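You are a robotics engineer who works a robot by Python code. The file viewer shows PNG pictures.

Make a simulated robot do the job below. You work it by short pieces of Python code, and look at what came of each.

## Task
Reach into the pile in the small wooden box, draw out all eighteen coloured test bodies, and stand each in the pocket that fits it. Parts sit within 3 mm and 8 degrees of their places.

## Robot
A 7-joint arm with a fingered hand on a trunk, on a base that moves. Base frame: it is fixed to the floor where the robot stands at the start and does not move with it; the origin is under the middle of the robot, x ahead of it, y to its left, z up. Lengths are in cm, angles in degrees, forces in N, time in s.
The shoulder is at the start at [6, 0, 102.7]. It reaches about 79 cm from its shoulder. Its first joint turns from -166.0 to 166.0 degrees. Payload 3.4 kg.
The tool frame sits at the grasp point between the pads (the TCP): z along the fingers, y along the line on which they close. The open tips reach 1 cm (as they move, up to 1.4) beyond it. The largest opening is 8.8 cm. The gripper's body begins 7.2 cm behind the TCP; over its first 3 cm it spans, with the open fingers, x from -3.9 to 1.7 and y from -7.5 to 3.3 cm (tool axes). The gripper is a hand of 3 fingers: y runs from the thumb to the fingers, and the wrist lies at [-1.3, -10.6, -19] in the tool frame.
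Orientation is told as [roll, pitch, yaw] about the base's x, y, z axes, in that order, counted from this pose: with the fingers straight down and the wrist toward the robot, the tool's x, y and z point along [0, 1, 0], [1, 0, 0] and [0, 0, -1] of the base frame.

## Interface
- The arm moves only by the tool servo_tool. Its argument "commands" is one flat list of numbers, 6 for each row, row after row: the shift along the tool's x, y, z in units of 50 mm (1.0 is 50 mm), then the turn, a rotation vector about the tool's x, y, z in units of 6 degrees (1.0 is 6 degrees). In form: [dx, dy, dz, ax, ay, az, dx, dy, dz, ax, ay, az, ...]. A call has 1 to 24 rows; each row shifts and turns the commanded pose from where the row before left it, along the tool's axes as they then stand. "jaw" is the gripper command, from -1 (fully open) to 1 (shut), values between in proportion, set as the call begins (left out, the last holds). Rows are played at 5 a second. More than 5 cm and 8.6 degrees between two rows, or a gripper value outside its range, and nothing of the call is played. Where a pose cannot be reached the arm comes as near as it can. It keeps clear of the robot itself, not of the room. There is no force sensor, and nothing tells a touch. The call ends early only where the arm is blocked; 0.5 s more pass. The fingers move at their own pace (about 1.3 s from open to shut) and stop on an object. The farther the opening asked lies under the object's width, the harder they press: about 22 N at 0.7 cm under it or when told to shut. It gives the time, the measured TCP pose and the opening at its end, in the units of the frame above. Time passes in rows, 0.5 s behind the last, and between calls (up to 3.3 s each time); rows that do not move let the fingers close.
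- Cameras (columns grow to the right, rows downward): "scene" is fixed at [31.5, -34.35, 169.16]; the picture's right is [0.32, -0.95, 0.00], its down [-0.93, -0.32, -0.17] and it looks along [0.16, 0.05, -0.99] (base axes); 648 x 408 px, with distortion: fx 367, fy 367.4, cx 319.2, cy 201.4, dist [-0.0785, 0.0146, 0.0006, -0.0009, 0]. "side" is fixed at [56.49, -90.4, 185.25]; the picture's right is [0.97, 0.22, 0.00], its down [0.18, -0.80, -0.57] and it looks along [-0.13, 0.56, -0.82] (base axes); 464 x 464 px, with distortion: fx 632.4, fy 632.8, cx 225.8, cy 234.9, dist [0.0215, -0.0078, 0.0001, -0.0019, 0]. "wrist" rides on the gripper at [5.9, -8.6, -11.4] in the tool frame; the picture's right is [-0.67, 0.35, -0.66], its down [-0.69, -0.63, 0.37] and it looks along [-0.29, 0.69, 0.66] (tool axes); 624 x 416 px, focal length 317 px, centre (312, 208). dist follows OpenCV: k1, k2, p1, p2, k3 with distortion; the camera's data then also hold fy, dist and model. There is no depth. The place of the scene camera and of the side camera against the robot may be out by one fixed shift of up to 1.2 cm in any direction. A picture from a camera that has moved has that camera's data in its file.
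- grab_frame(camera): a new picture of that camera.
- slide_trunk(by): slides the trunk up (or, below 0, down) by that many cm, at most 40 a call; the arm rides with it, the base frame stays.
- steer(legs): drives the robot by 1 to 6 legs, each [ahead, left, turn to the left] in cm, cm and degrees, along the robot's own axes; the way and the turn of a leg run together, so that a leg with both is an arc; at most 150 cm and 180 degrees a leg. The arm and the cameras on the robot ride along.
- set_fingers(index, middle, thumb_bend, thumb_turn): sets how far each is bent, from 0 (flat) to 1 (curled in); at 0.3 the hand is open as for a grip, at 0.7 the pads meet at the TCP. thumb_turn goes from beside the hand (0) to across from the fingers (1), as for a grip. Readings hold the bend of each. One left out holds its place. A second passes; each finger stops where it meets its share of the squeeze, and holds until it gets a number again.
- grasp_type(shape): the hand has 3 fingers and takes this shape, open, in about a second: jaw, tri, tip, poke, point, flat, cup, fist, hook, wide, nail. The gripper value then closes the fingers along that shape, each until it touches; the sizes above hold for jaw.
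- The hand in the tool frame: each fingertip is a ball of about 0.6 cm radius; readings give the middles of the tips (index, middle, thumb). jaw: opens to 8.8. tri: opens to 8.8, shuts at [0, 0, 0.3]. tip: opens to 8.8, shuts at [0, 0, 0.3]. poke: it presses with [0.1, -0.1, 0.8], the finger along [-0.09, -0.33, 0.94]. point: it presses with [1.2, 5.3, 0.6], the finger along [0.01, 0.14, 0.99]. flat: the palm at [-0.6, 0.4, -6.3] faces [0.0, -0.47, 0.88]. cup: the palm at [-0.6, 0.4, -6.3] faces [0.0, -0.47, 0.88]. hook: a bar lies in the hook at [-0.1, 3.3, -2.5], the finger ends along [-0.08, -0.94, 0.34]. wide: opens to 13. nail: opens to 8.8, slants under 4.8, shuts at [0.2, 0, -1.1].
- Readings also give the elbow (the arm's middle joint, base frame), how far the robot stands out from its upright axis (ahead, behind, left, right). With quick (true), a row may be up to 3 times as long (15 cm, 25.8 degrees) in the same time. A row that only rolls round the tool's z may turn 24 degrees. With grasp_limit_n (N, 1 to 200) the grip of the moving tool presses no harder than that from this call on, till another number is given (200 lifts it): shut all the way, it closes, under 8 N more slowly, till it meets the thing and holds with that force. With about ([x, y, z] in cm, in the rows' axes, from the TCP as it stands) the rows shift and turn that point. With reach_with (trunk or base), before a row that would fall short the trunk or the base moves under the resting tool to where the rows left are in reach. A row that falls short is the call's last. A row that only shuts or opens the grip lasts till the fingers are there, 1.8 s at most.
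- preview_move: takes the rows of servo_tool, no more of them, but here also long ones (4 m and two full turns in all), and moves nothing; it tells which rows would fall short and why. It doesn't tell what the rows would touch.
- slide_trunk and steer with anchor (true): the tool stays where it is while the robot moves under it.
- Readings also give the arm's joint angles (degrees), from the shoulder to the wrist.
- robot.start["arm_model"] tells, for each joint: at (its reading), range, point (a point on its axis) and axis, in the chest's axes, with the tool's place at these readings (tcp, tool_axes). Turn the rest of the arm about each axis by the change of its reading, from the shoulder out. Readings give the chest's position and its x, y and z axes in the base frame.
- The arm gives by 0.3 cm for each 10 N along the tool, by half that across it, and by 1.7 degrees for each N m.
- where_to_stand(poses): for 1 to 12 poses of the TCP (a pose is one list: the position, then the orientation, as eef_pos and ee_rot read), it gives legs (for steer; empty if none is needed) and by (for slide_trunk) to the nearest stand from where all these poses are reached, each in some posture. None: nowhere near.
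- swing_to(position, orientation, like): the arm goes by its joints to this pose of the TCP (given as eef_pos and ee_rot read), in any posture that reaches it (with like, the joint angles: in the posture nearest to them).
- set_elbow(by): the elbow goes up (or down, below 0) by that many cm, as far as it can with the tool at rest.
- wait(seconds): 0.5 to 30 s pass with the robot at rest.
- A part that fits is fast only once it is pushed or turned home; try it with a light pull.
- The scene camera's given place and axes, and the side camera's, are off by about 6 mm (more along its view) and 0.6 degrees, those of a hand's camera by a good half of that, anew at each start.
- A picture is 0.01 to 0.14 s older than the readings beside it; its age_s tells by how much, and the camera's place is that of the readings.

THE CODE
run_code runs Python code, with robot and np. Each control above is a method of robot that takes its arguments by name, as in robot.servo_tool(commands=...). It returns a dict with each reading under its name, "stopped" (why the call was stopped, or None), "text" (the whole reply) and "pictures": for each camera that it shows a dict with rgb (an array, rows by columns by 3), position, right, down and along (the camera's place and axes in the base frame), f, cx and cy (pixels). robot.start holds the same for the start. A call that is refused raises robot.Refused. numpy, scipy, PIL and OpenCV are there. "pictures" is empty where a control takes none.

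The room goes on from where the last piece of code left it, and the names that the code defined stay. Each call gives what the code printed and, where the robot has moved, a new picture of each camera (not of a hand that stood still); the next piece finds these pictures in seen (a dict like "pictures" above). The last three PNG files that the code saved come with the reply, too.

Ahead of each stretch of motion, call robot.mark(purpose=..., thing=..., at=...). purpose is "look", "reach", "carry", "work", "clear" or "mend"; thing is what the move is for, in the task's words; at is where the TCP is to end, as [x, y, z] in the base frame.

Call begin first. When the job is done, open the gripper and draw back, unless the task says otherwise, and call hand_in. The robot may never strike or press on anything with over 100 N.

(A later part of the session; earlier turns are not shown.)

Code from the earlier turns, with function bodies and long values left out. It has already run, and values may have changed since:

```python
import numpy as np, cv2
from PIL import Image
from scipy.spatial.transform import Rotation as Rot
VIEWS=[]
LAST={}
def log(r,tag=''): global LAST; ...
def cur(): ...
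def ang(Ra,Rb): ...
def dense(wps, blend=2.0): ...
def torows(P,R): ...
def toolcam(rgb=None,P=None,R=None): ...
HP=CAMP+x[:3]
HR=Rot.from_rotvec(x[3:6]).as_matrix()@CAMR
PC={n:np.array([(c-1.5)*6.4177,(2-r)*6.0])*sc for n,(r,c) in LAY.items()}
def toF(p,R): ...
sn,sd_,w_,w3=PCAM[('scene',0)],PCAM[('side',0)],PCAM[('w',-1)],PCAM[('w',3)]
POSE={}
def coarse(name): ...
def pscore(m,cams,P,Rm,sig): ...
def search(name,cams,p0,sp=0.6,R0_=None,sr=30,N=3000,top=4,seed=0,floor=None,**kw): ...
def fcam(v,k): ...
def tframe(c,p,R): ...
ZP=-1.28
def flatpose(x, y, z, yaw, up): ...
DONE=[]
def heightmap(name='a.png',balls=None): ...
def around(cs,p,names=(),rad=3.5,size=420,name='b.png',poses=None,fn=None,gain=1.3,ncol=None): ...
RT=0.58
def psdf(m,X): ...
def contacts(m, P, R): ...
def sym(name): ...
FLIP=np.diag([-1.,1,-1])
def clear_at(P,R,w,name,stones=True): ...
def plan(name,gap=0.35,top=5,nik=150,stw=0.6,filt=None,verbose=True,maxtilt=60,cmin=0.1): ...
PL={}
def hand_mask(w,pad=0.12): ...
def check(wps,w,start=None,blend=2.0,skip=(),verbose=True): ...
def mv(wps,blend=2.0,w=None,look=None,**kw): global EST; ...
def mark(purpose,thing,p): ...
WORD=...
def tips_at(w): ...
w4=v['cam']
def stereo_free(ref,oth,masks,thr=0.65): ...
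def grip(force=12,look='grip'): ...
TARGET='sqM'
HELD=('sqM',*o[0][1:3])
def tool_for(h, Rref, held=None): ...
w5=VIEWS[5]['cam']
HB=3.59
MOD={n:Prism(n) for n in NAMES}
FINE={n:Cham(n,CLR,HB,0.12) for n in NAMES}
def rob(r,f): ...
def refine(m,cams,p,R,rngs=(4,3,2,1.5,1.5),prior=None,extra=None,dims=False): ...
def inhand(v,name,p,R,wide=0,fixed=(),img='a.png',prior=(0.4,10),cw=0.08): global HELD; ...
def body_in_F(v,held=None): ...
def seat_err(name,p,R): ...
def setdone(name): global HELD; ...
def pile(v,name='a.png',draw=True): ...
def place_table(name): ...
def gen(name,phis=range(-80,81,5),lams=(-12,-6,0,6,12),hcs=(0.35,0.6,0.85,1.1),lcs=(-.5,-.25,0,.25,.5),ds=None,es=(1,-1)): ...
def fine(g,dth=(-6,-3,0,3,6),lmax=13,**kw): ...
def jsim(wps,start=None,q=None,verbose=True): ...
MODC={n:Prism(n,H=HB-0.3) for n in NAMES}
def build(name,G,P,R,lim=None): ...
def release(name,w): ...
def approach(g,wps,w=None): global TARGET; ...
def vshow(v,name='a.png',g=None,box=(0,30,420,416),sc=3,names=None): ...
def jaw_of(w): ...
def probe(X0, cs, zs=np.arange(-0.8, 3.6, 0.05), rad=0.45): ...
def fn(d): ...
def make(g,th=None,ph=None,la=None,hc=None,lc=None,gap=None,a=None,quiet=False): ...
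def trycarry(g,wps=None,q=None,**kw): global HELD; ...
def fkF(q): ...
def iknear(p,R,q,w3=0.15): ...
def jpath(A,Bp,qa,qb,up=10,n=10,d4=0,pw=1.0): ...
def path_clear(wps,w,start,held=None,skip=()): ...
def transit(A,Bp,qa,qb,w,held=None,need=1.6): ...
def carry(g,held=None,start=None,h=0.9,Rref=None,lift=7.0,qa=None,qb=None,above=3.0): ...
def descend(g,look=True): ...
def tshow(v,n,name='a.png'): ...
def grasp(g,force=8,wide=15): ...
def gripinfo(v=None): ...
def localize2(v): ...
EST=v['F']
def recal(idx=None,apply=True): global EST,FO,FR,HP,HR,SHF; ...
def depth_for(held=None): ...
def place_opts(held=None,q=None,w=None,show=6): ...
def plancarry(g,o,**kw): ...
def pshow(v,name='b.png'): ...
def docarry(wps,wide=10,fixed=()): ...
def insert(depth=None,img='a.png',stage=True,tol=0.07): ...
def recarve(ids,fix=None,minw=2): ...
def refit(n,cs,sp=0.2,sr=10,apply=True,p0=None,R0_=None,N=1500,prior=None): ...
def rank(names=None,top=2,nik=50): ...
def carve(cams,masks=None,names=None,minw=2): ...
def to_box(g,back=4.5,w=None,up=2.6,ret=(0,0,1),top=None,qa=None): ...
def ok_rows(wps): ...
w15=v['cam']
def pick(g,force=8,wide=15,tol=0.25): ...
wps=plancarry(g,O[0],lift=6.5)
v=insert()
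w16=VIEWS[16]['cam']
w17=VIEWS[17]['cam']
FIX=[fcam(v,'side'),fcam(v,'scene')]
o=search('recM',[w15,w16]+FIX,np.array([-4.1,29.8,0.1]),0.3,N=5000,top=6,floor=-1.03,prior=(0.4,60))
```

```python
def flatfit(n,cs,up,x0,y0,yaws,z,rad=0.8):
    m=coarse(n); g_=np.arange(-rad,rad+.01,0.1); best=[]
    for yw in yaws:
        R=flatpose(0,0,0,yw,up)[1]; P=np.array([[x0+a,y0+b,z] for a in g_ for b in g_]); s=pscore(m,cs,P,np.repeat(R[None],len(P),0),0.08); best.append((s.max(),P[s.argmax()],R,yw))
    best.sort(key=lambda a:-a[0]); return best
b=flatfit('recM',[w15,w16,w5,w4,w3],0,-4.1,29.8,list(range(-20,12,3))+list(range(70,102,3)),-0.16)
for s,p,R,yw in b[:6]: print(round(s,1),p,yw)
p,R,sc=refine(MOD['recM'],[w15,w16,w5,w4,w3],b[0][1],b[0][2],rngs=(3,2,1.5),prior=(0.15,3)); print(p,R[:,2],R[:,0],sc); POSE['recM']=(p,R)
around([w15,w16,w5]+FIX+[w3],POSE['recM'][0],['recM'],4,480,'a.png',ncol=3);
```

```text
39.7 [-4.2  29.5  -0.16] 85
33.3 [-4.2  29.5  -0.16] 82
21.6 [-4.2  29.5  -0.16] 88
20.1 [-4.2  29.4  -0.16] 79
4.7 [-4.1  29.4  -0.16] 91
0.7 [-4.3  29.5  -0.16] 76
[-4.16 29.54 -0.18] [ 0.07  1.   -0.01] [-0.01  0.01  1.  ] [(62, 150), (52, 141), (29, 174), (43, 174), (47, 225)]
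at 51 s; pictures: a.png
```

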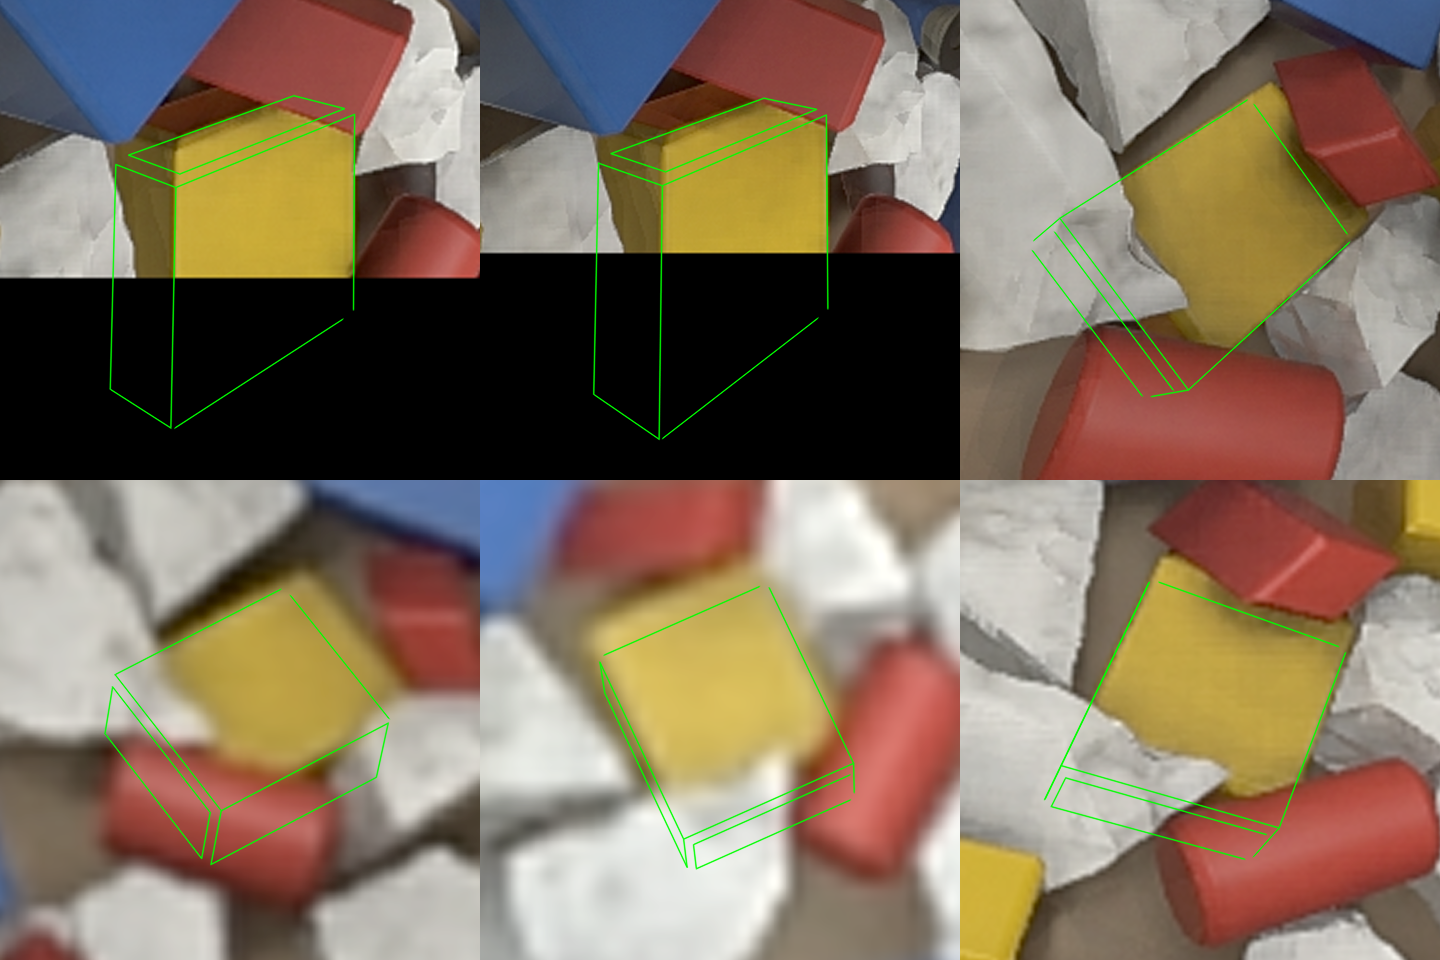

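```python
p,R,sc=refine(MOD['recM'],[w15,w16,w5,w4,w3]+FIX,p+[0.03,0.45,0],R,rngs=(2,1.5),prior=(0.08,2)); print(p,sc); POSE['recM']=(p,R)
for i in(3,4,5,8,15,16,17): VIEWS[i]['cam'].poses['recM']=POSE['recM']
stereo_free(w15,[w16],[VIEWS[16]['hm']]); stereo_free(w16,[w15],[VIEWS[15]['hm']])
recarve([3,4,5,8,15,16]); pile(v); heightmap('b.png')
rank(['cirS','hexL','rhS','triS','recL','cirM','triM','triL','recM'],top=3)
```

```text
[-4.13 29.93 -0.19] [(63, 161), (65, 152), (33, 174), (46, 174), (51, 174), (34, 223), (50, 225)]
cirS s-1.09 G [0.0, -65.0, 6.0, 1.1, 0.3] w1.90 ang [20.0, 27.0] clr [ 0.79  0.16 -0.49] pc0.22 dz0.00 tilt25 ydir126>100 [-13, 63, 3, 60, 25, 93, -108] [13, 52, -37, 124, 95, 96, 117]
cirS s-1.13 G [0.0, -60.0, 0.0, 0.85, 0.15] w1.94 ang [16.0, 23.0] clr [ 0.81 -0.12 -0.47] pc0.46 dz0.00 tilt31 ydir123>90 [-17, 62, 1, 60, 21, 91, -98] [6, 50, -41, 130, 104, 94, 124]
cirS s-1.28 G [0.0, -65.0, 12.0, 1.1, 0.15] w1.94 ang [15.0, 22.0] clr [ 1.24 -0.08 -0.54] pc0.41 dz0.00 tilt26 ydir128>94 [-16, 61, 2, 62, 22, 90, -107] [8, 51, -40, 129, 103, 95, 115]
hexL s-1.93 G [0.0, 65.0, -12.0, 0.85, -0.3] w3.34 ang [12.0, 21.0] clr [ 0.53 -0.12 -1.19] pc0.67 dz0.00 tilt28 ydir166>-11 [18, 46, 38, 95, -8, 55, -156] [60, 62, 11, 90, 75, 68, -78]
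hexL s-2.10 G [0.0, 60.0, -12.0, 0.6, -0.15] w3.35 ang [12.0, 12.0] clr [ 0.33 -0.18 -1.22] pc0.53 dz0.03 tilt31 ydir167>-10 [28, 52, 50, 96, -18, 55, -155] [59, 59, 11, 93, 76, 65, -82]
hexL s-2.23 G [0.0, 70.0, -12.0, 1.1, -0.3] w3.34 ang [12.0, 22.0] clr [ 0.6  -0.14 -1.25] pc0.16 dz0.00 tilt25 ydir165>-11 [6, 42, 24, 94, 1, 56, -158] [60, 65, 11, 88, 75, 72, -75]
rhS s0.32 G [148.43, 45.0, -12.0, 1.1, -0.45] w1.37 ang [12.0, 16.0] clr [1.3  0.24 0.71] pc1.11 dz0.00 tilt8 ydir-111>-40 [-15, 51, 32, 83, 144, -84, -11] [18, 50, -34, 117, 129, 67, -93]
rhS s0.28 G [148.43, 50.0, -12.0, 1.1, -0.45] w1.37 ang [12.0, 13.0] clr [0.73 0.22 0.77] pc1.03 dz0.00 tilt9 ydir-112>-41 [-25, 47, 20, 86, 150, -79, -10] [31, 48, -21, 115, 124, 65, -95]
rhS s0.27 G [148.43, 45.0, -6.0, 1.1, -0.45] w1.33 ang [6.0, 9.0] clr [1.72 0.08 0.61] pc0.98 dz0.00 tilt14 ydir-111>-36 [-19, 44, 24, 90, 152, -74, -15] [71, 45, 22, 112, 101, 36, -101]
triS s-1.51 G [0.0, 60.0, 0.0, 0.85, -0.75] w0.77 ang [30.0, 30.0] clr [ 0.97  0.45 -0.95] pc0.29 dz0.02 tilt30 ydir43>0 [-20, 20, 3, 143, 16, -35, -47] [43, 56, -1, 93, 77, 71, -77]
triS s-1.61 G [0.0, 65.0, 0.0, 0.85, -0.75] w0.77 ang [30.0, 30.0] clr [ 0.79  0.45 -0.96] pc0.28 dz0.05 tilt25 ydir43>0 [-18, 19, 2, 142, 6, -30, -37] [44, 60, 0, 90, 77, 75, -75]
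triS s-1.90 G [0.0, 60.0, -6.0, 1.1, -0.75] w0.79 ang [35.0, 35.0] clr [ 0.79  0.24 -0.97] pc0.62 dz0.00 tilt32 ydir46>-5 [-15, 22, 5, 146, 6, -44, -41] [52, 55, 8, 99, 78, 64, -82]
recL none (clearance)
cirM s-0.50 G [0.0, -10.0, -12.0, 1.1, 0.15] w2.63 ang [25.0, 31.0] clr [ 0.47  0.55 -0.52] pc0.88 dz0.00 tilt25 ydir-87>-73 [-6, 33, 37, 110, 150, -61, -36] [-5, 51, 8, 84, 118, -70, -62]
cirM s-0.51 G [0.0, -15.0, -12.0, 1.1, 0.15] w2.64 ang [25.0, 31.0] clr [ 0.43  0.57 -0.54] pc0.75 dz0.00 tilt22 ydir-70>-57 [-22, 27, 22, 114, 151, -53, -49] [-15, 47, -5, 92, 119, -57, -72]
cirM s-0.52 G [0.0, -15.0, -12.0, 1.1, 0.15] w2.64 ang [25.0, 31.0] clr [ 0.52  0.57 -0.6 ] pc0.75 dz0.00 tilt27 ydir-86>-57 [-39, 30, -2, 107, -6, 59, 121] [-15, 47, -5, 92, -61, 57, 108]
triM s-1.93 G [90.0, 50.0, 0.0, 1.1, -0.15] w2.61 ang [5.0, 21.0] clr [ 0.12 -0.33 -0.98] pc0.81 dz0.00 tilt43 ydir161>90 [-13, 48, 5, 85, -136, -56, -11] [8, 57, -7, 84, -148, -96, 80]
triM s-2.07 G [90.0, 60.0, -6.0, 1.1, -0.3] w2.64 ang [6.0, 23.0] clr [ 0.22 -0.33 -1.  ] pc0.82 dz0.00 tilt31 ydir164>85 [4, 60, 37, 73, 3, 61, -158] [19, 65, 5, 77, 27, 101, -89]
triM s-2.88 G [90.0, 50.0, -12.0, 1.1, -0.75] w2.64 ang [38.0, 62.0] clr [ 0.14 -0.13 -0.83] pc1.06 dz0.00 tilt38 ydir169>81 [15, 73, 56, 69, -11, 68, -160] [23, 59, 6, 84, 31, 93, -97]
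triL none (clearance)
recM none (clearance)
at 51 s; pictures: a.png, b.png
```

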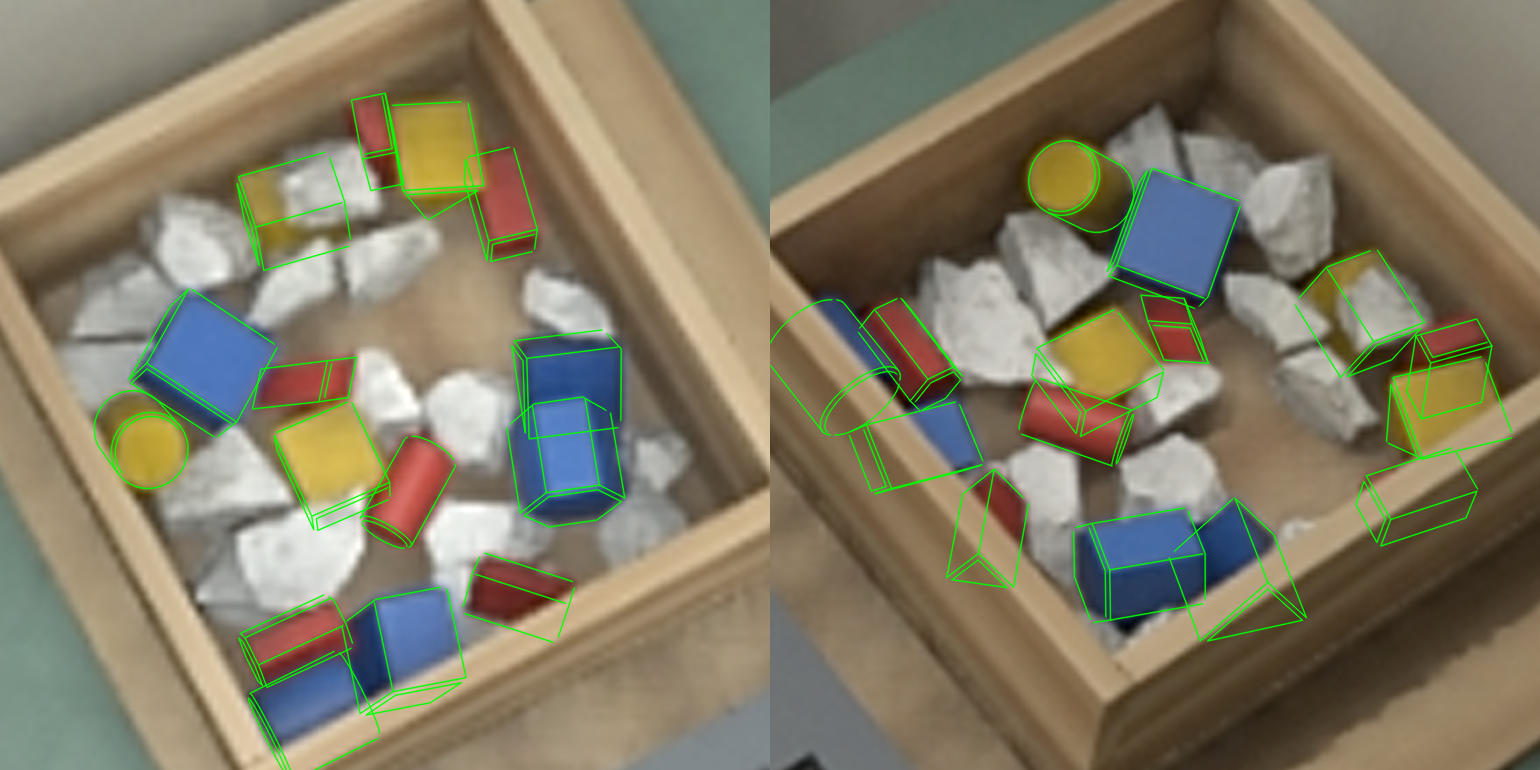

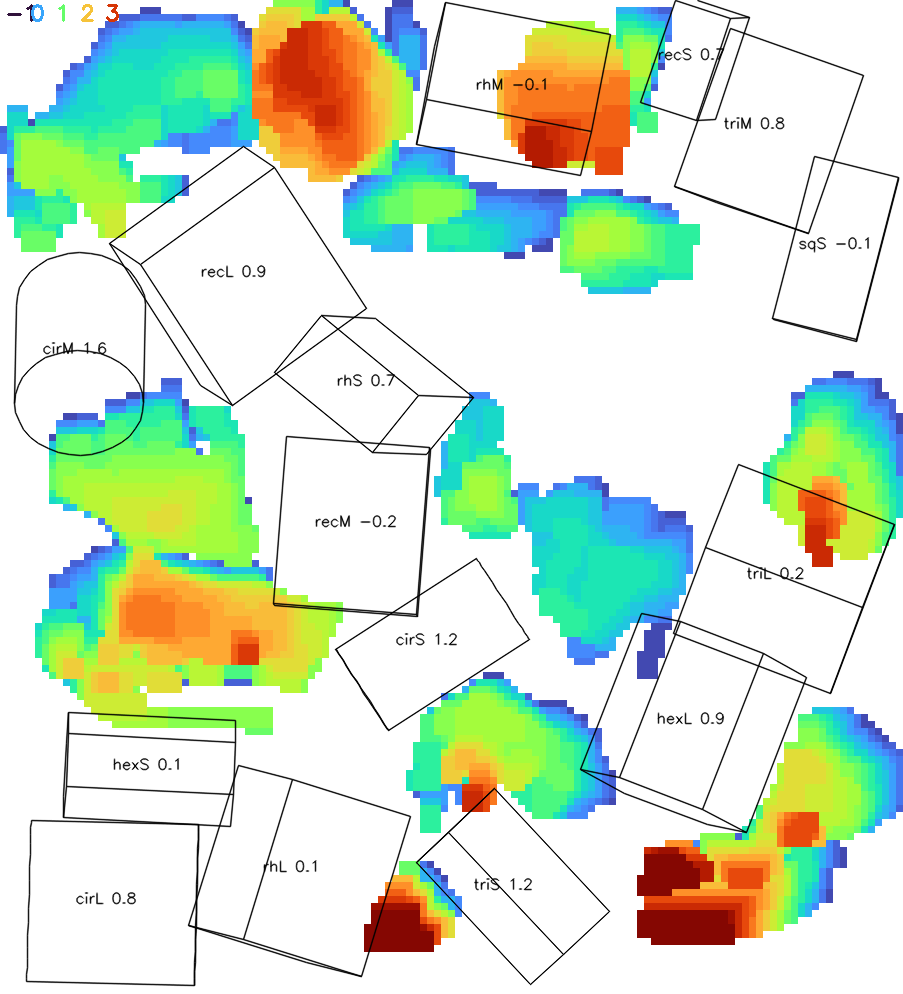

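```python
def make(g,th=None,ph=None,la=None,hc=None,lc=None,gap=None,a=None,quiet=False):
    n=g['name']; G=g['G'].copy()
    for i,x in zip((0,2,3,4,5),(th,ph,la,hc,lc)):
        if x is not None: G[i]=x
    _,P,R=gen(n,ds=[G[0]],es=(1,),phis=[G[2]],lams=[G[3]],hcs=[G[4]],lcs=[G[5]]); P,w,an,C,y=contacts(MODC[n],P,R)
    p,Rb=POSE[n]; T=min([Rb@F@Sy for F in(np.eye(3),FLIP) for Sy in sym(n)],key=lambda A:ang(A,g['T']))
    if MOD[n].kind=='cir': T=Rot.align_vectors([T[:,2]],[g['T'][:,2]])[0].as_matrix()@g['T']
    h=dict(g); h.update(G=G,P=T@P[0]+p,R=T@R[0],T=T,w=w[0],gap=g['gap'] if gap is None else gap,Pb=P[0],Rb=R[0])
    if a is not None: h['a']=np.array(a)/np.linalg.norm(a)
    low=(C[0,:,2]+HB/2-RT).min(); dz=max(0,-ZP+0.12-low); Sy=sym(n)[g['k']]; h.update(dz=dz,Pp=Sy@P[0]+np.r_[PC[n],ZP+HB/2+dz],Rp=Sy@R[0])
    s=np.array([0,.6,1.2,2,3,4.5]); c=np.array(clear_at(h['P']+s[:,None]*h['a'],np.repeat(h['R'][None],6,0),np.full(6,h['w']+2*h['gap']),n)); h['clr']=c.min(1); h['C']=C[0]
    mg=[]
    for ax in(0,2):
        for sg in(1,-1):
            dd=np.zeros((8,3)); dd[:,ax]=sg*np.arange(1,9)*0.1; a2=contacts(MODC[n],P+dd@R[0].T,np.repeat(R,8,0))[2].max(1); mg.append(0.1*int((np.cumsum(a2>max(30,an.max()+8))==0).sum()))
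    if not quiet: print('G',G[[0,2,3,4,5]],'w%.2f'%w[0],'ang',an[0].round(),'axial',C[0][:,2],'margin +x-x+z-z',np.round(mg,1),'clr',c.min(1),'dz%.2f'%dz,'tips z',(tips_at(w[0])@h['R'].T+h['P'])[:,2])
    return h
for sg in(1,-1):
    a=plan('rhS',top=3,nik=60,stw=1.0,filt=lambda G,P,R:(R[:,1,1]*sg>0)&(np.abs(G[:,3])<8)); PL['rhS',sg]=a
    for h in a[:3]: make(h)
```

```text
rhS s0.13 G [148.43, -40.0, 6.0, 1.1, 0.0] w1.32 ang [6.0, 15.0] clr [ 1.37 -0.25  0.88] pc0.90 dz0.00 tilt15 ydir69>-35 [-13, 32, -2, 121, 93, 45, -138] [2, 42, -11, 101, 110, -41, -112]
rhS s0.09 G [148.43, -45.0, 6.0, 1.1, 0.0] w1.32 ang [6.0, 10.0] clr [ 1.36 -0.26  0.89] pc0.83 dz0.00 tilt14 ydir69>-36 [-15, 30, -2, 125, 101, 42, -146] [1, 45, -11, 99, 109, -46, -112]
rhS s0.02 G [148.43, -25.0, 6.0, 1.1, -0.15] w1.32 ang [6.0, 13.0] clr [ 0.61 -0.33  0.68] pc1.02 dz0.00 tilt24 ydir71>-34 [4, 42, 13, 108, 68, 50, -116] [24, 36, 7, 106, 105, -34, -110]
G [148.43 -40.     6.     1.1    0.  ] w1.32 ang [6. 6. 6.] axial [0.6  1.53 1.1 ] margin +x-x+z-z [0.3 0.5 0.8 0.4] clr [ 1.37 -0.25  0.88] dz0.00 tips z [1.74 1.65 1.07]
G [148.43 -45.     6.     1.1    0.  ] w1.32 ang [6. 6. 6.] axial [0.57 1.58 1.09] margin +x-x+z-z [0.4 0.4 0.8 0.4] clr [ 1.36 -0.26  0.89] dz0.00 tips z [1.69 1.71 1.06]
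G [148.43 -25.     6.     1.1   -0.15] w1.32 ang [6. 6. 6.] axial [0.72 1.33 1.15] margin +x-x+z-z [0.3 0.5 0.8 0.5] clr [ 0.61 -0.33  0.68] dz0.00 tips z [1.79 1.36 1.  ]
rhS s0.27 G [148.43, 45.0, -6.0, 1.1, -0.45] w1.33 ang [6.0, 9.0] clr [1.72 0.08 0.61] pc0.98 dz0.00 tilt14 ydir-111>-36 [-19, 44, 24, 90, 152, -74, -15] [71, 45, 22, 112, 101, 36, -101]
rhS s0.23 G [148.43, 50.0, -6.0, 1.1, -0.6] w1.32 ang [6.0, 20.0] clr [1.77 0.16 0.65] pc0.92 dz0.00 tilt14 ydir-112>-36 [-20, 43, 24, 92, 149, -72, -9] [60, 46, 8, 110, 103, 48, -95]
rhS s0.18 G [148.43, 40.0, -6.0, 1.1, -0.45] w1.33 ang [6.0, 14.0] clr [1.67 0.03 0.6 ] pc1.04 dz0.00 tilt15 ydir-111>-35 [-9, 49, 36, 87, 146, -79, -16] [81, 48, 35, 114, 100, 23, -109]
G [148.43  45.    -6.     1.1   -0.45] w1.33 ang [6. 6. 6.] axial [1.63 0.64 1.08] margin +x-x+z-z [0.4 0.4 0.8 0.4] clr [1.72 0.08 0.61] dz0.00 tips z [1.38 1.39 1.96]
G [148.43  50.    -6.     1.1   -0.6 ] w1.32 ang [5. 6. 6.] axial [1.65 0.59 1.1 ] margin +x-x+z-z [0.4 0.3 0.8 0.3] clr [1.77 0.16 0.65] dz0.00 tips z [1.53 1.43 2.07]
G [148.43  40.    -6.     1.1   -0.45] w1.33 ang [6. 5. 6.] axial [1.6  0.7  1.06] margin +x-x+z-z [0.5 0.3 0.8 0.4] clr [1.67 0.03 0.6 ] dz0.00 tips z [1.33 1.46 1.95]
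at 51 s; pictures: none, as the robot has not moved
```

```python
for sg in(1,-1):
    h=fine(PL['rhS',sg][0],top=2,nik=20,stw=1.0,dth=(-10,-5,0,5,10)); PL['f',sg]=h
    for k in h[:2]: make(k)
```

```text
rhS s0.64 G [138.43, -34.0, 12.0, 1.23, 0.12] w1.49 ang [19.0, 20.0] clr [1.83 0.3  0.92] pc0.86 dz0.00 tilt13 ydir65>-48 [-2, 33, 13, 114, 62, 34, -99] [18, 45, 6, 90, 120, -54, -118]
rhS s0.62 G [138.43, -37.0, 12.0, 1.23, 0.12] w1.50 ang [20.0, 20.0] clr [1.87 0.29 0.93] pc0.83 dz0.00 tilt10 ydir64>-49 [-3, 31, 14, 116, 64, 30, -102] [17, 47, 6, 88, 119, -57, -118]
G [138.43 -34.    12.     1.23   0.12] w1.49 ang [19. 19. 19.] axial [0.67 1.44 1.38] margin +x-x+z-z [0.3 0.6 0.8 0.4] clr [1.83 0.3  0.92] dz0.00 tips z [1.71 1.41 1.55]
G [138.43 -37.    12.     1.23   0.12] w1.50 ang [20. 20. 20.] axial [0.66 1.49 1.37] margin +x-x+z-z [0.3 0.5 0.8 0.3] clr [1.87 0.29 0.93] dz0.00 tips z [1.68 1.45 1.54]
rhS s0.39 G [143.43, 48.0, 0.0, 1.23, -0.57] w1.33 ang [6.0, 19.0] clr [1.81 0.2  0.53] pc0.96 dz0.00 tilt16 ydir-115>-37 [-17, 42, 26, 92, 152, -71, -10] [60, 44, 10, 110, 99, 42, -89]
rhS s0.38 G [143.43, 48.0, -3.0, 1.23, -0.57] w1.34 ang [10.0, 23.0] clr [1.9  0.29 0.65] pc1.02 dz0.00 tilt13 ydir-115>-39 [-19, 44, 23, 89, 152, -74, -10] [71, 45, 22, 113, 102, 36, -98]
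G [143.43  48.     0.     1.23  -0.57] w1.33 ang [6. 4. 5.] axial [1.68 0.65 1.31] margin +x-x+z-z [0.3 0.3 0.8 0.3] clr [1.81 0.2  0.53] dz0.00 tips z [1.51 1.48 2.19]
G [143.43  48.    -3.     1.23  -0.57] w1.34 ang [10.  8.  8.] axial [1.73 0.7  1.27] margin +x-x+z-z [0.2 0.3 0.8 0.2] clr [1.9  0.29 0.65] dz0.00 tips z [1.58 1.55 2.13]
at 51 s; pictures: none, as the robot has not moved
```

```python
g=make(PL['f',1][0],th=142,ph=-34,la=9,hc=1.15,lc=0.12,gap=0.35); trycarry(g); wps=to_box(g,w=3.6)
def approach(g,wps,w=None,n0=None):
    # the fingers take their new opening once they are above the body just placed
    global TARGET
    TARGET=g['name']; mark('reach',WORD[g['name']],g['P'])
    if w is None or w>=LAST['width']-0.1: return mv(wps,w=w,look='pre '+g['name'])
    P,R=dense([EST]+list(wps)); k=int(np.argmax(P[:,2]>EST[0][2]+3.0)); rows=torows(P,R)
    r=log(robot.servo_tool(commands=[float(x) for x in rows[:k].ravel()]))
    if r['stopped']: return
    globals()['EST']=(P[k],R[k]) if np.linalg.norm(toF(*cur())[0]-P[k])<0.5 else toF(*cur())
    return mv([(p,r_) for p,r_ in zip(P[k+1:],R[k+1:])],blend=0.1,w=w,look='pre '+g['name'])
if ok_rows(wps):
    release('sqL',4.0); v=approach(g,wps,w=2.25); vshow(v,g=g)
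```

```text
G [142.   -34.     9.     1.15   0.12] w1.40 ang [14. 14. 14.] axial [0.65 1.44 1.23] margin +x-x+z-z [0.2 0.7 0.8 0.3] clr [1.71 0.08 1.04] dz0.00 tips z [1.77 1.5  1.36]
transit up,d4,pw (16, 10, 0.7) clear 3.4 len 53 zmax 15.1
{'static': '1.89@0/110 s2', 'bodies': '0.27@0/110 s2', 'stones': '0.95@0/110 s1', 'held': [-0.1, 1.4, 6.5, 6.9, 5.9, 4.1, 3.3, 3.6, 4.1, 5.1, 7.1, 9.0, 9.0, 9.0, 9.0, 8.3, 7.2, 6.1, 5.0, 3.9, 2.0, 0.9]}
jsim step 16 travel [40, 50, 31, 30, 69, 108, 59] end [26, 40, 16, 96, 110, -54, -115] margin 27
transit up,d4,pw (12, 10, 1.4) clear 1.3 len 40 zmax 10.3
{'static': '0.33@0/75 s1', 'bodies': '0.07@0/75 s0', 'stones': '4.23@74/75 s2'}
jsim step 6 travel [49, 46, 38, 26, 20, 52, 18] end [1, 27, 14, 114, 63, 40, -102] margin 23
every row is in reach
open 3.82 51.9
rows 11 t 56.9 at [-1.85 31.98  6.31] err [0.36 0.03 0.13] deg 0.54 w 2.33 q [-3, 27, 9, 114, 64, 42, -102]
loc n=195/261 F [-2.02 32.07  6.3 ] vs reading [-0.16  0.07 -0.03] sd [0.01 0.02 0.01]
view 21 true-cmd [-0.17  0.09 -0.01] [-0.09 -0.06 -0.05]
at 57 s; pictures: scene, wrist, side, a.png
```

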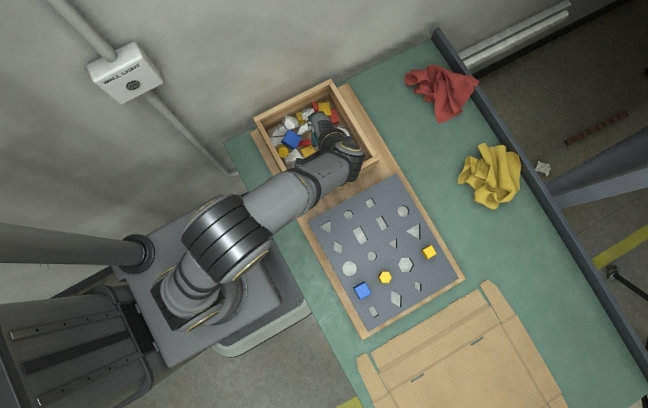

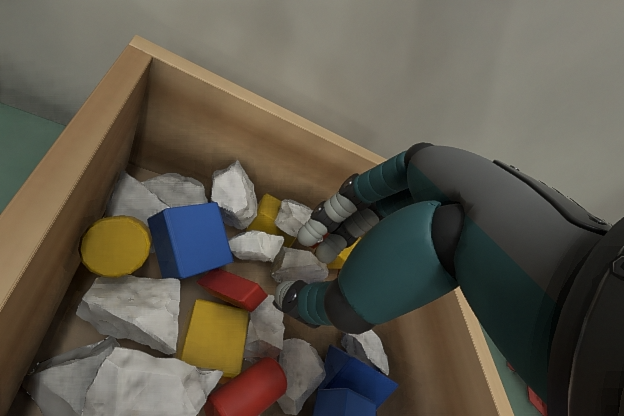

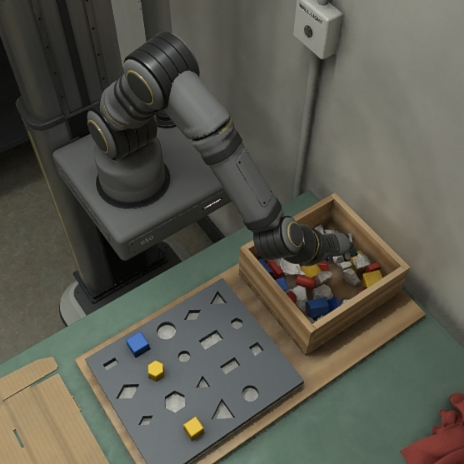

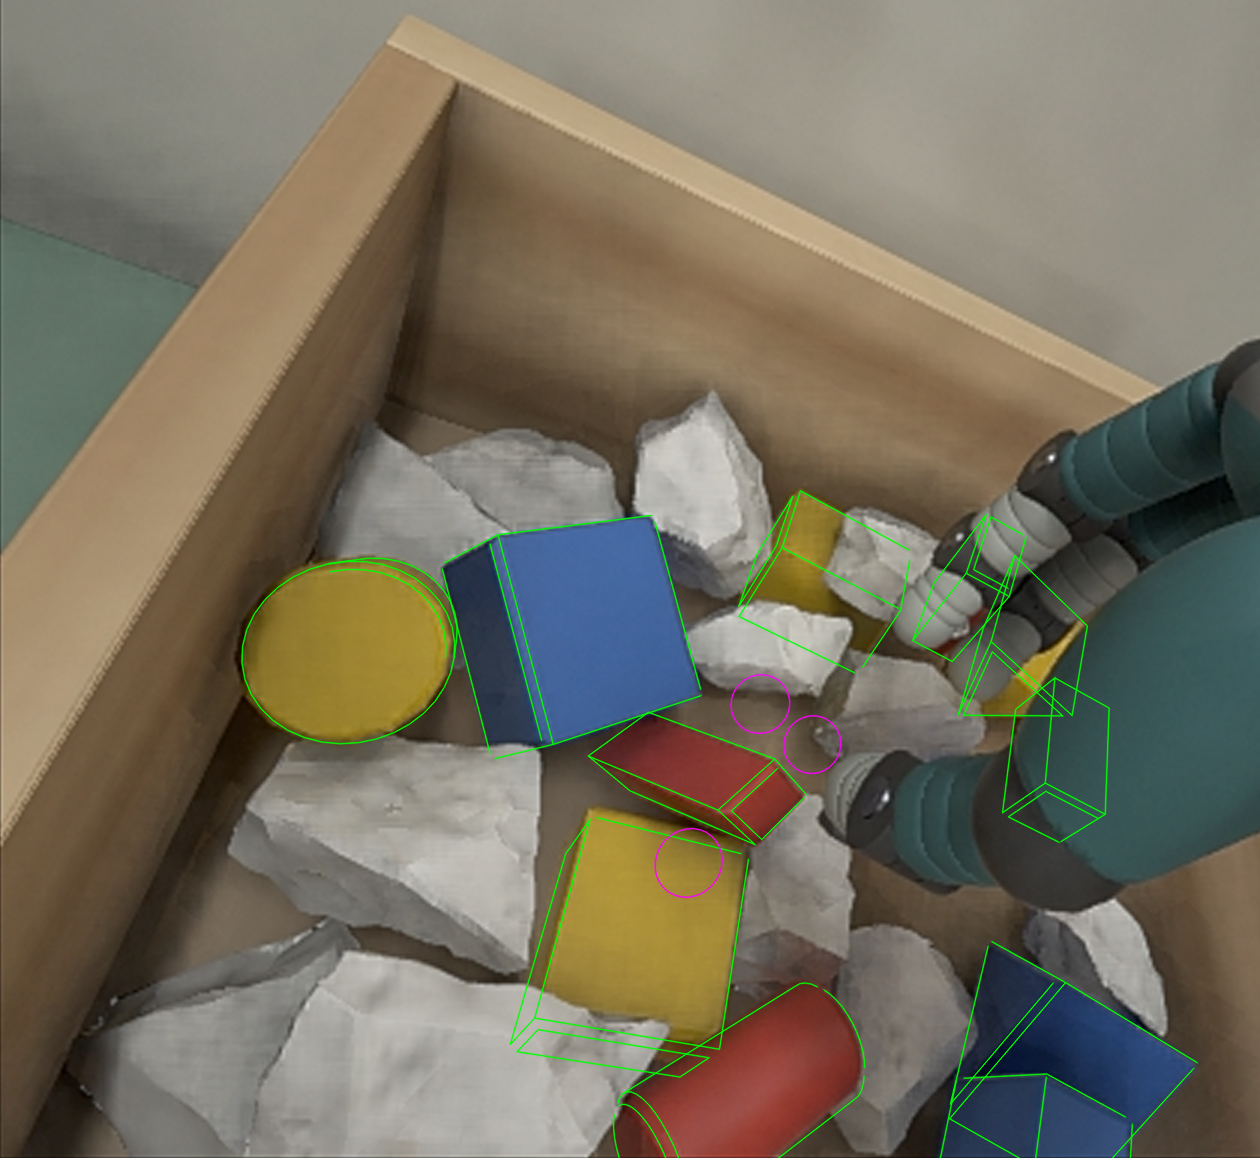

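```python
def touchup(names,cs,prior=(0.15,3)):
    for n in names:
        p,R,sc=refine(MOD[n],cs,*POSE[n],rngs=(3,2,1.5,1.2),prior=prior); print(n,p-POSE[n][0],'%.1f'%ang(R,POSE[n][1]),sc[:4],'zmin %.2f'%(FINE[n].V@R[2]+p[2]).min()); POSE[n]=(p,R)
def keep(v): v['cam'].poses={n:POSE[n] for n in POSE if n not in DONE}; return v['cam']
w21=v['cam']; touchup(['rhS','recM','cirM','cirS'],[w21,w15,w16]+FIX); keep(v)
g=make(g,gap=0.45)
def descend(g,w=None):
    wps=[(g['P']+g['a']*2.2,g['R'],2.5),(g['P'],g['R'],1.3)]; check(wps,w or LAST['width'],skip=[g['name']],blend=1.5)
    v=mv(wps,blend=1.5,w=w,look='at '+g['name']); print('off plan',g['R'].T@(EST[0]-g['P']),'%.1f deg'%ang(EST[1],g['R'])); tshow(v,g['name']); keep(v); return v
def pick(g,force=8,wide=15,tol=0.25,w=None):
    v=descend(g,w)
    if np.linalg.norm(EST[0]-g['P'])>tol: print('held off, not closing'); return v
    Image.open('a.png').save('c.png'); return grasp(g,force,wide)
v=pick(g,wide=22)
```

```text
rhS [ 0.02 -0.01 -0.03] 1.0 [(133, 176), (80, 121), (62, 121), (94, 179)] zmin -0.99
recM [-0.04 -0.06  0.04] 1.7 [(38, 223), (67, 160), (66, 151), (24, 223)] zmin -1.09
cirM [-0.05  0.01  0.06] 3.7 [(52, 106), (21, 41), (9, 31), (83, 126)] zmin -0.56
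cirS [-0.02  0.03  0.01] 4.4 [(61, 79), (21, 29), (20, 22), (47, 126)] zmin 0.09
G [142.   -34.     9.     1.15   0.12] w1.40 ang [14. 14. 14.] axial [0.65 1.44 1.23] margin +x-x+z-z [0.2 0.7 0.8 0.3] clr [1.64 0.   1.06] dz0.00 tips z [1.75 1.45 1.32]
{'static': '1.64@19/20 s2', 'bodies': '0.00@19/20 s2', 'stones': '1.06@19/20 s1'}
rows 4 t 58.2 at [-3.13 32.38  1.8 ] err [-0.05 -0.04  0.04] deg 0.76 w 2.38 q [-1, 34, 12, 116, 72, 38, -114]
loc n=167/247 F [-3.21 32.37  1.93] vs reading [-0.03 -0.02  0.07] sd [0.01 0.01 0.01]
view 22 true-cmd [-0.13 -0.05  0.16] [-0.12 -0.36  0.01]
off plan [ 0.14 -0.08 -0.15] 0.4 deg
tips [[0.54, 1.74, 0.32], [-0.86, 1.66, 0.23], [0.02, -1.64, 0.19]]
grip t 59.4 w 1.42 [[0.46, 1.13, 0.31], [-0.91, 1.06, 0.31], [0.02, -1.17, 0.2]] [0.65, 0.66, 0.63, 1.0]
loc n=160/220 F [-3.26 32.38  1.82] vs reading [-0.17  0.   -0.03] sd [0.01 0.01 0.01]
view 23 true-cmd [-0.05  0.01 -0.11] [-0.05 -0.06 -0.01]
inhand [ 0.6  -0.    0.72] shift [ 0.31 -0.24 -0.61] rot [ 2.37 -2.85 13.37] [(88, 179)] gaps [-0.09  0.02 -0.31]
tips in body [[-1.24, 0.57, 0.13], [-0.82, 1.74, 0.81], [1.16, -0.34, 0.92]] axis in tool [-0.48 -0.22 -0.85]
at 59 s; pictures: scene, wrist, side, c.png, a.png
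```

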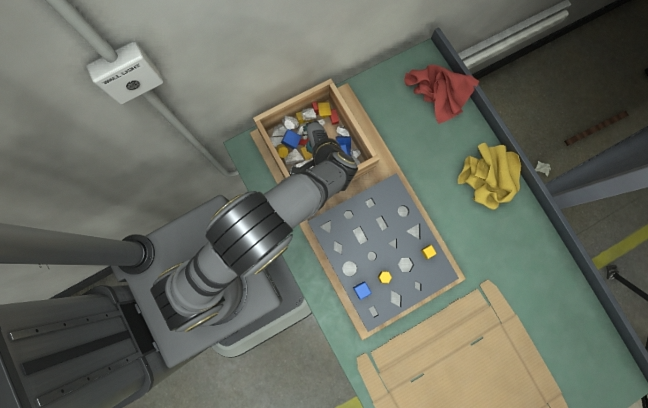

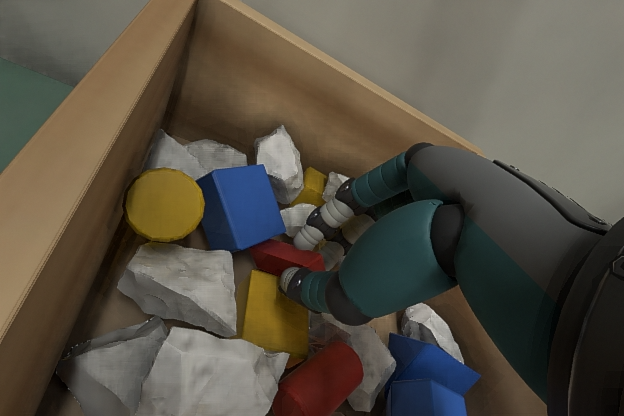

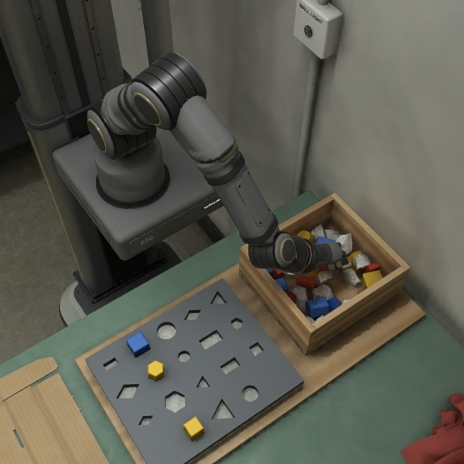

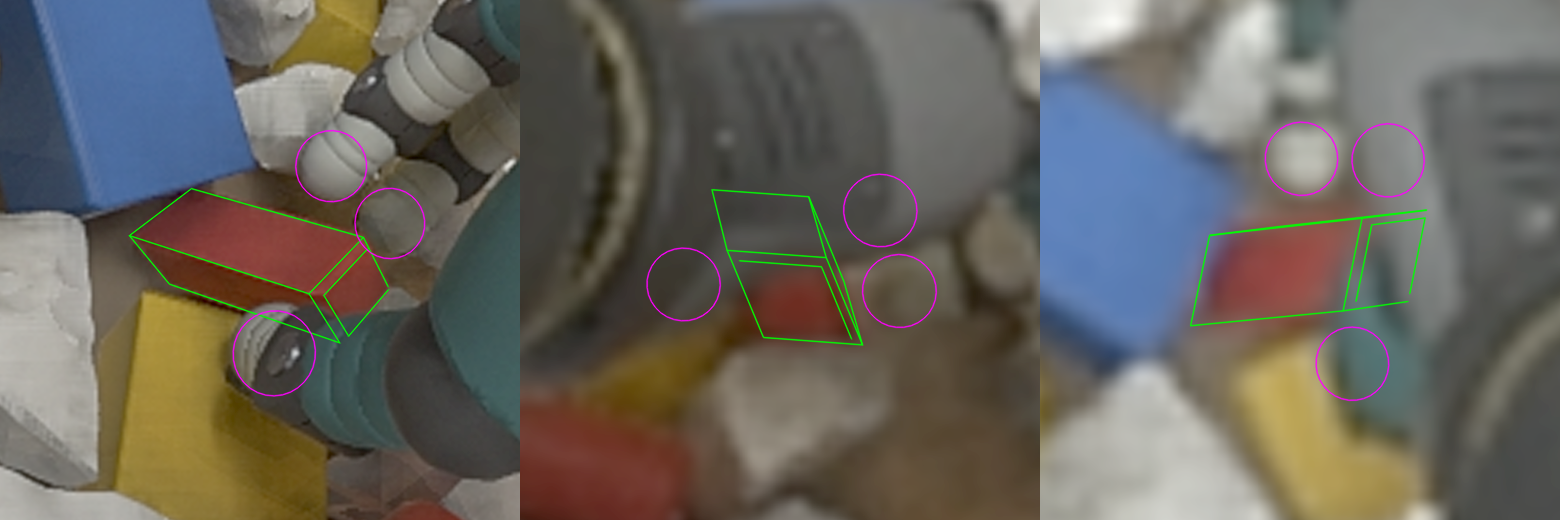

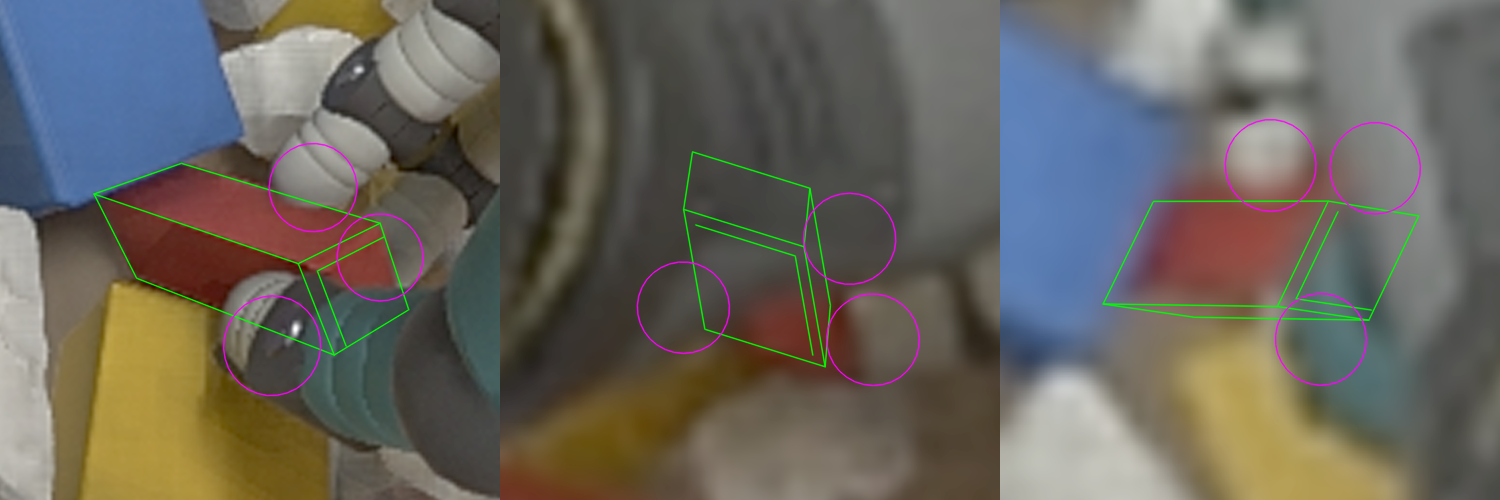

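```python
def inhand(v,name,p,R,wide=0,fixed=(),img='a.png',prior=(0.4,10),cw=0.08,y0=0.12):
    global HELD
    m=MOD[name]; ct=toolcam(v['pics']['wrist']['rgb'],HP,HR); pf,Rf=v['F']; fx={k:tframe(fcam(v,k),pf,Rf) for k in('side','scene')}; T=tips_at(v['width']+0.05)+[0,y0,0]
    ct.occ=cv2.erode(hand_mask(v['width'],0.0),np.ones((3,3),np.uint8))*(np.indices((416,624))[0]>262+(np.indices((416,624))[1]-310)*-0.55*(np.indices((416,624))[1]>335)).astype(np.uint8)
    def extra(pp,RR):
        dd=psdf(m,(T-pp)@RR)-0.58; return np.r_[(dd[2]-dd[:2].min())/cw*0.5,(dd[0]-dd[1])/0.3]
    p0,R0_=p,R; cs=[ct]+[fx[k] for k in fixed]; opts=[(p,R)]
    if wide: opts+=[o[1:3] for o in search(name,cs,p,0.15,R,wide,N=1500,top=4,prior=prior,extra=extra)]
    best=None
    for p,R in opts:
        p1,R1,sc=refine(m,cs,p,R,rngs=(3,2,1.5,1.2),prior=prior,extra=extra)
        s=sum(a for a,b in sc[:1])+0.3*sum(a for a,b in sc[1:])-8*(np.linalg.norm(p1-p0)/max(prior[0],0.2))**2*0.5-2*(extra(p1,R1)**2).sum()
        if best is None or s>best[0]: best=(s,p1,R1,sc)
    _,p1,R1,sc=best
    print('inhand',p1,'shift',p1-p0,'rot',np.degrees(Rot.from_matrix(R1@R0_.T).as_rotvec()),sc,'gaps',psdf(m,(T-p1)@R1)-0.58)
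    HELD=(name,p1,R1)
    def fn(d):
        for t in T: d.ball(t,0.58)
    if img: around([ct,fx['side'],fx['scene']],p1,[name],3.2,500,img,{name:(p1,R1)},fn,1.5)
    return p1,R1
def grasp(g,force=8,wide=15,fixed=()):
    n=g['name']; v=grip(force); p,R=POSE[n][0],g['T']; inhand(v,n,EST[1].T@(p-EST[0]),EST[1].T@R,wide=wide,cw=0.15,prior=(0.2,12),fixed=fixed); gripinfo(v); return v
p,R=POSE['rhS'][0],g['T']; inhand(v,'rhS',EST[1].T@(p-EST[0]),EST[1].T@R,wide=20,cw=0.1,prior=(0.15,12),fixed=['scene']); gripinfo()
```

```text
inhand [0.47 0.25 1.04] shift [ 0.18  0.01 -0.29] rot [ 3.96 -0.13 10.38] [(94, 173), (32, 179)] gaps [0.   0.2  0.05]
tips in body [[-1.2, 0.23, 0.42], [-0.75, 1.33, 1.18], [1.2, -0.78, 1.12]] axis in tool [-0.54 -0.17 -0.83]
at 59 s; pictures: a.png
```

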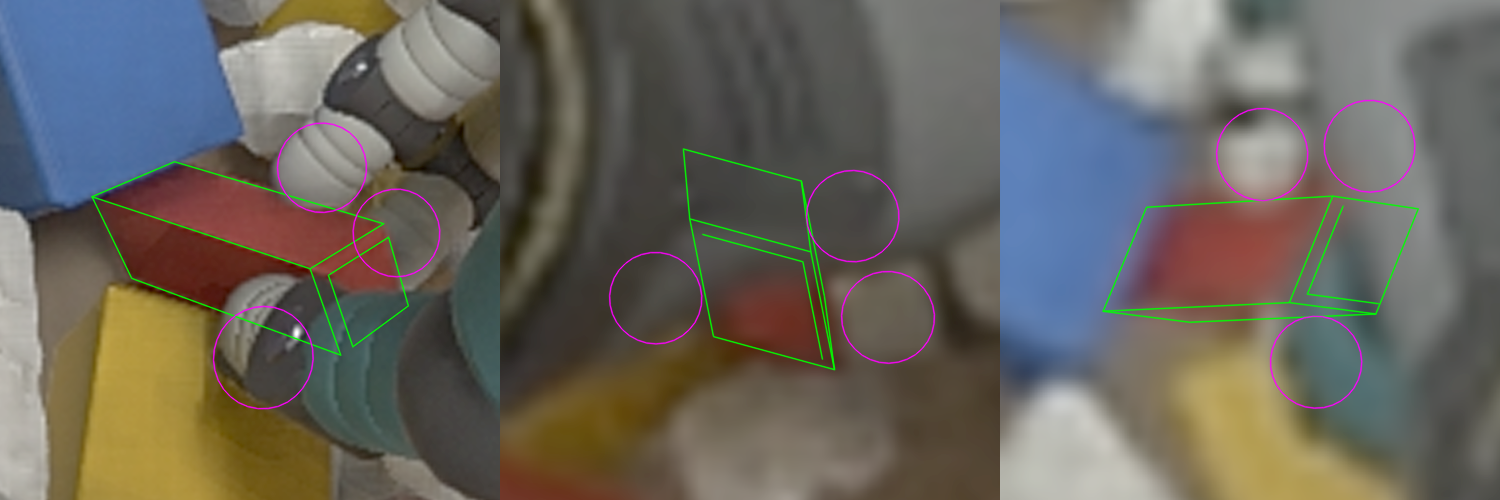

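```python
import inspect
def heldtips(v):
    T=np.array(v['tips'],float); T[:,0]=[0.5,-0.9,0]; T[:,2]=[0.3,0.28,0.22]; T[:2,1]=T[:2,1].mean()+0.31; T[2,1]+=0.04; return T
def inhand(v,name,p,R,wide=0,fixed=(),img='a.png',prior=(0.4,10),cw=0.08):
    global HELD
    m=MOD[name]; ct=toolcam(v['pics']['wrist']['rgb'],HP,HR); pf,Rf=v['F']; fx={k:tframe(fcam(v,k),pf,Rf) for k in('side','scene')}; T=heldtips(v)
    def extra(pp,RR):
        dd=psdf(m,(T-pp)@RR)-0.58; return np.r_[(dd[2]-dd[:2].min())/cw*0.5,(dd[0]-dd[1])/0.3]
    p0,R0_=p,R; cs=[ct]+[fx[k] for k in fixed]; opts=[(p,R)]
    if wide: opts+=[o[1:3] for o in search(name,cs,p,0.15,R,wide,N=1500,top=4,prior=prior,extra=extra)]
    best=None
    for p,R in opts:
        p1,R1,sc=refine(m,cs,p,R,rngs=(3,2,1.5,1.2),prior=prior,extra=extra)
        s=sum(a for a,b in sc[:1])+0.3*sum(a for a,b in sc[1:])-4*(np.linalg.norm(p1-p0)/max(prior[0],0.2))**2-2*(extra(p1,R1)**2).sum()
        if best is None or s>best[0]: best=(s,p1,R1,sc)
    _,p1,R1,sc=best
    print('inhand',p1,'shift',p1-p0,'rot',np.degrees(Rot.from_matrix(R1@R0_.T).as_rotvec()),sc,'gaps',psdf(m,(T-p1)@R1)-0.58)
    HELD=(name,p1,R1)
    def fn(d):
        for t in T: d.ball(t,0.58)
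    if img: around([ct,fx['side'],fx['scene']],p1,[name],3.2,500,img,{name:(p1,R1)},fn,1.5)
    return p1,R1
def docarry(wps,wide=10,fixed=()):
    n=HELD[0]; mark('carry',WORD[n],tool_for(depth_for(),wps[-1][1])[0]); v=mv(wps,look='hover '+n); inhand(v,*HELD,wide=wide,cw=0.2,fixed=fixed); gripinfo(); seat_err(n,*body_in_F(v)); return v
O=place_opts(); wps=plancarry(g,O[0],lift=6.5,h=1.3)
if ok_rows(wps): v=docarry(wps,15)
```

```text
k 1 cost 1.16 clr 0.92 (far 3.8 bodies 3.8) ydir -32 tilt 34 [14, 39, -2, 101, 115, -37, -123]
k 0 cost 3.48 clr 0.92 (far 3.8 bodies 3.8) ydir 148 tilt 34 [39, 68, 0, 47, 23, 99, 156]
depth -1.22
transit up,d4,pw (16, 10, 1) clear 2.0 len 51 zmax 15.0
{'static': '1.89@0/105 s2', 'bodies': '0.26@0/105 s2', 'stones': '0.95@0/105 s1', 'held': [-0.2, 1.5, 6.2, 6.1, 4.5, 2.7, 2.1, 2.8, 3.6, 5.3, 7.8, 9.0, 9.0, 9.0, 9.0, 8.6, 7.3, 5.8, 4.3, 2.3, 1.3]}
jsim step 17 travel [56, 46, 46, 22, 66, 94, 58] end [26, 36, 13, 102, 110, -44, -124] margin 28
every row is in reach
rows 21 t 64.7 at [  3.35 -11.54   3.38] err [ 0.2  -0.08 -0.87] deg 0.74 w 1.23 q [-37, 71, -74, 101, 55, 34, -28]
loc n=103/104 F [  3.4  -11.42   3.34] vs reading [ 0.09  0.1  -0.02] sd [0.01 0.01 0.01]
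view 24 true-cmd [ 0.05  0.12 -0.04] [-0.05  0.    0.08]
inhand [0.   0.19 1.46] shift [-0.47 -0.06  0.42] rot [14.97 -5.6  14.55] [(72, 176)] gaps [ 0.19 -0.07 -0.14]
tips in body [[-1.24, -0.71, 0.78], [-1.09, 0.55, 1.39], [1.24, -0.78, 1.13]] axis in tool [-0.42 -0.07 -0.91]
rhS foot off [-0.44 -0.53] foot z 0.32 tilt 9.8 yaw 18.4
at 65 s; pictures: scene, wrist, side, a.png
```

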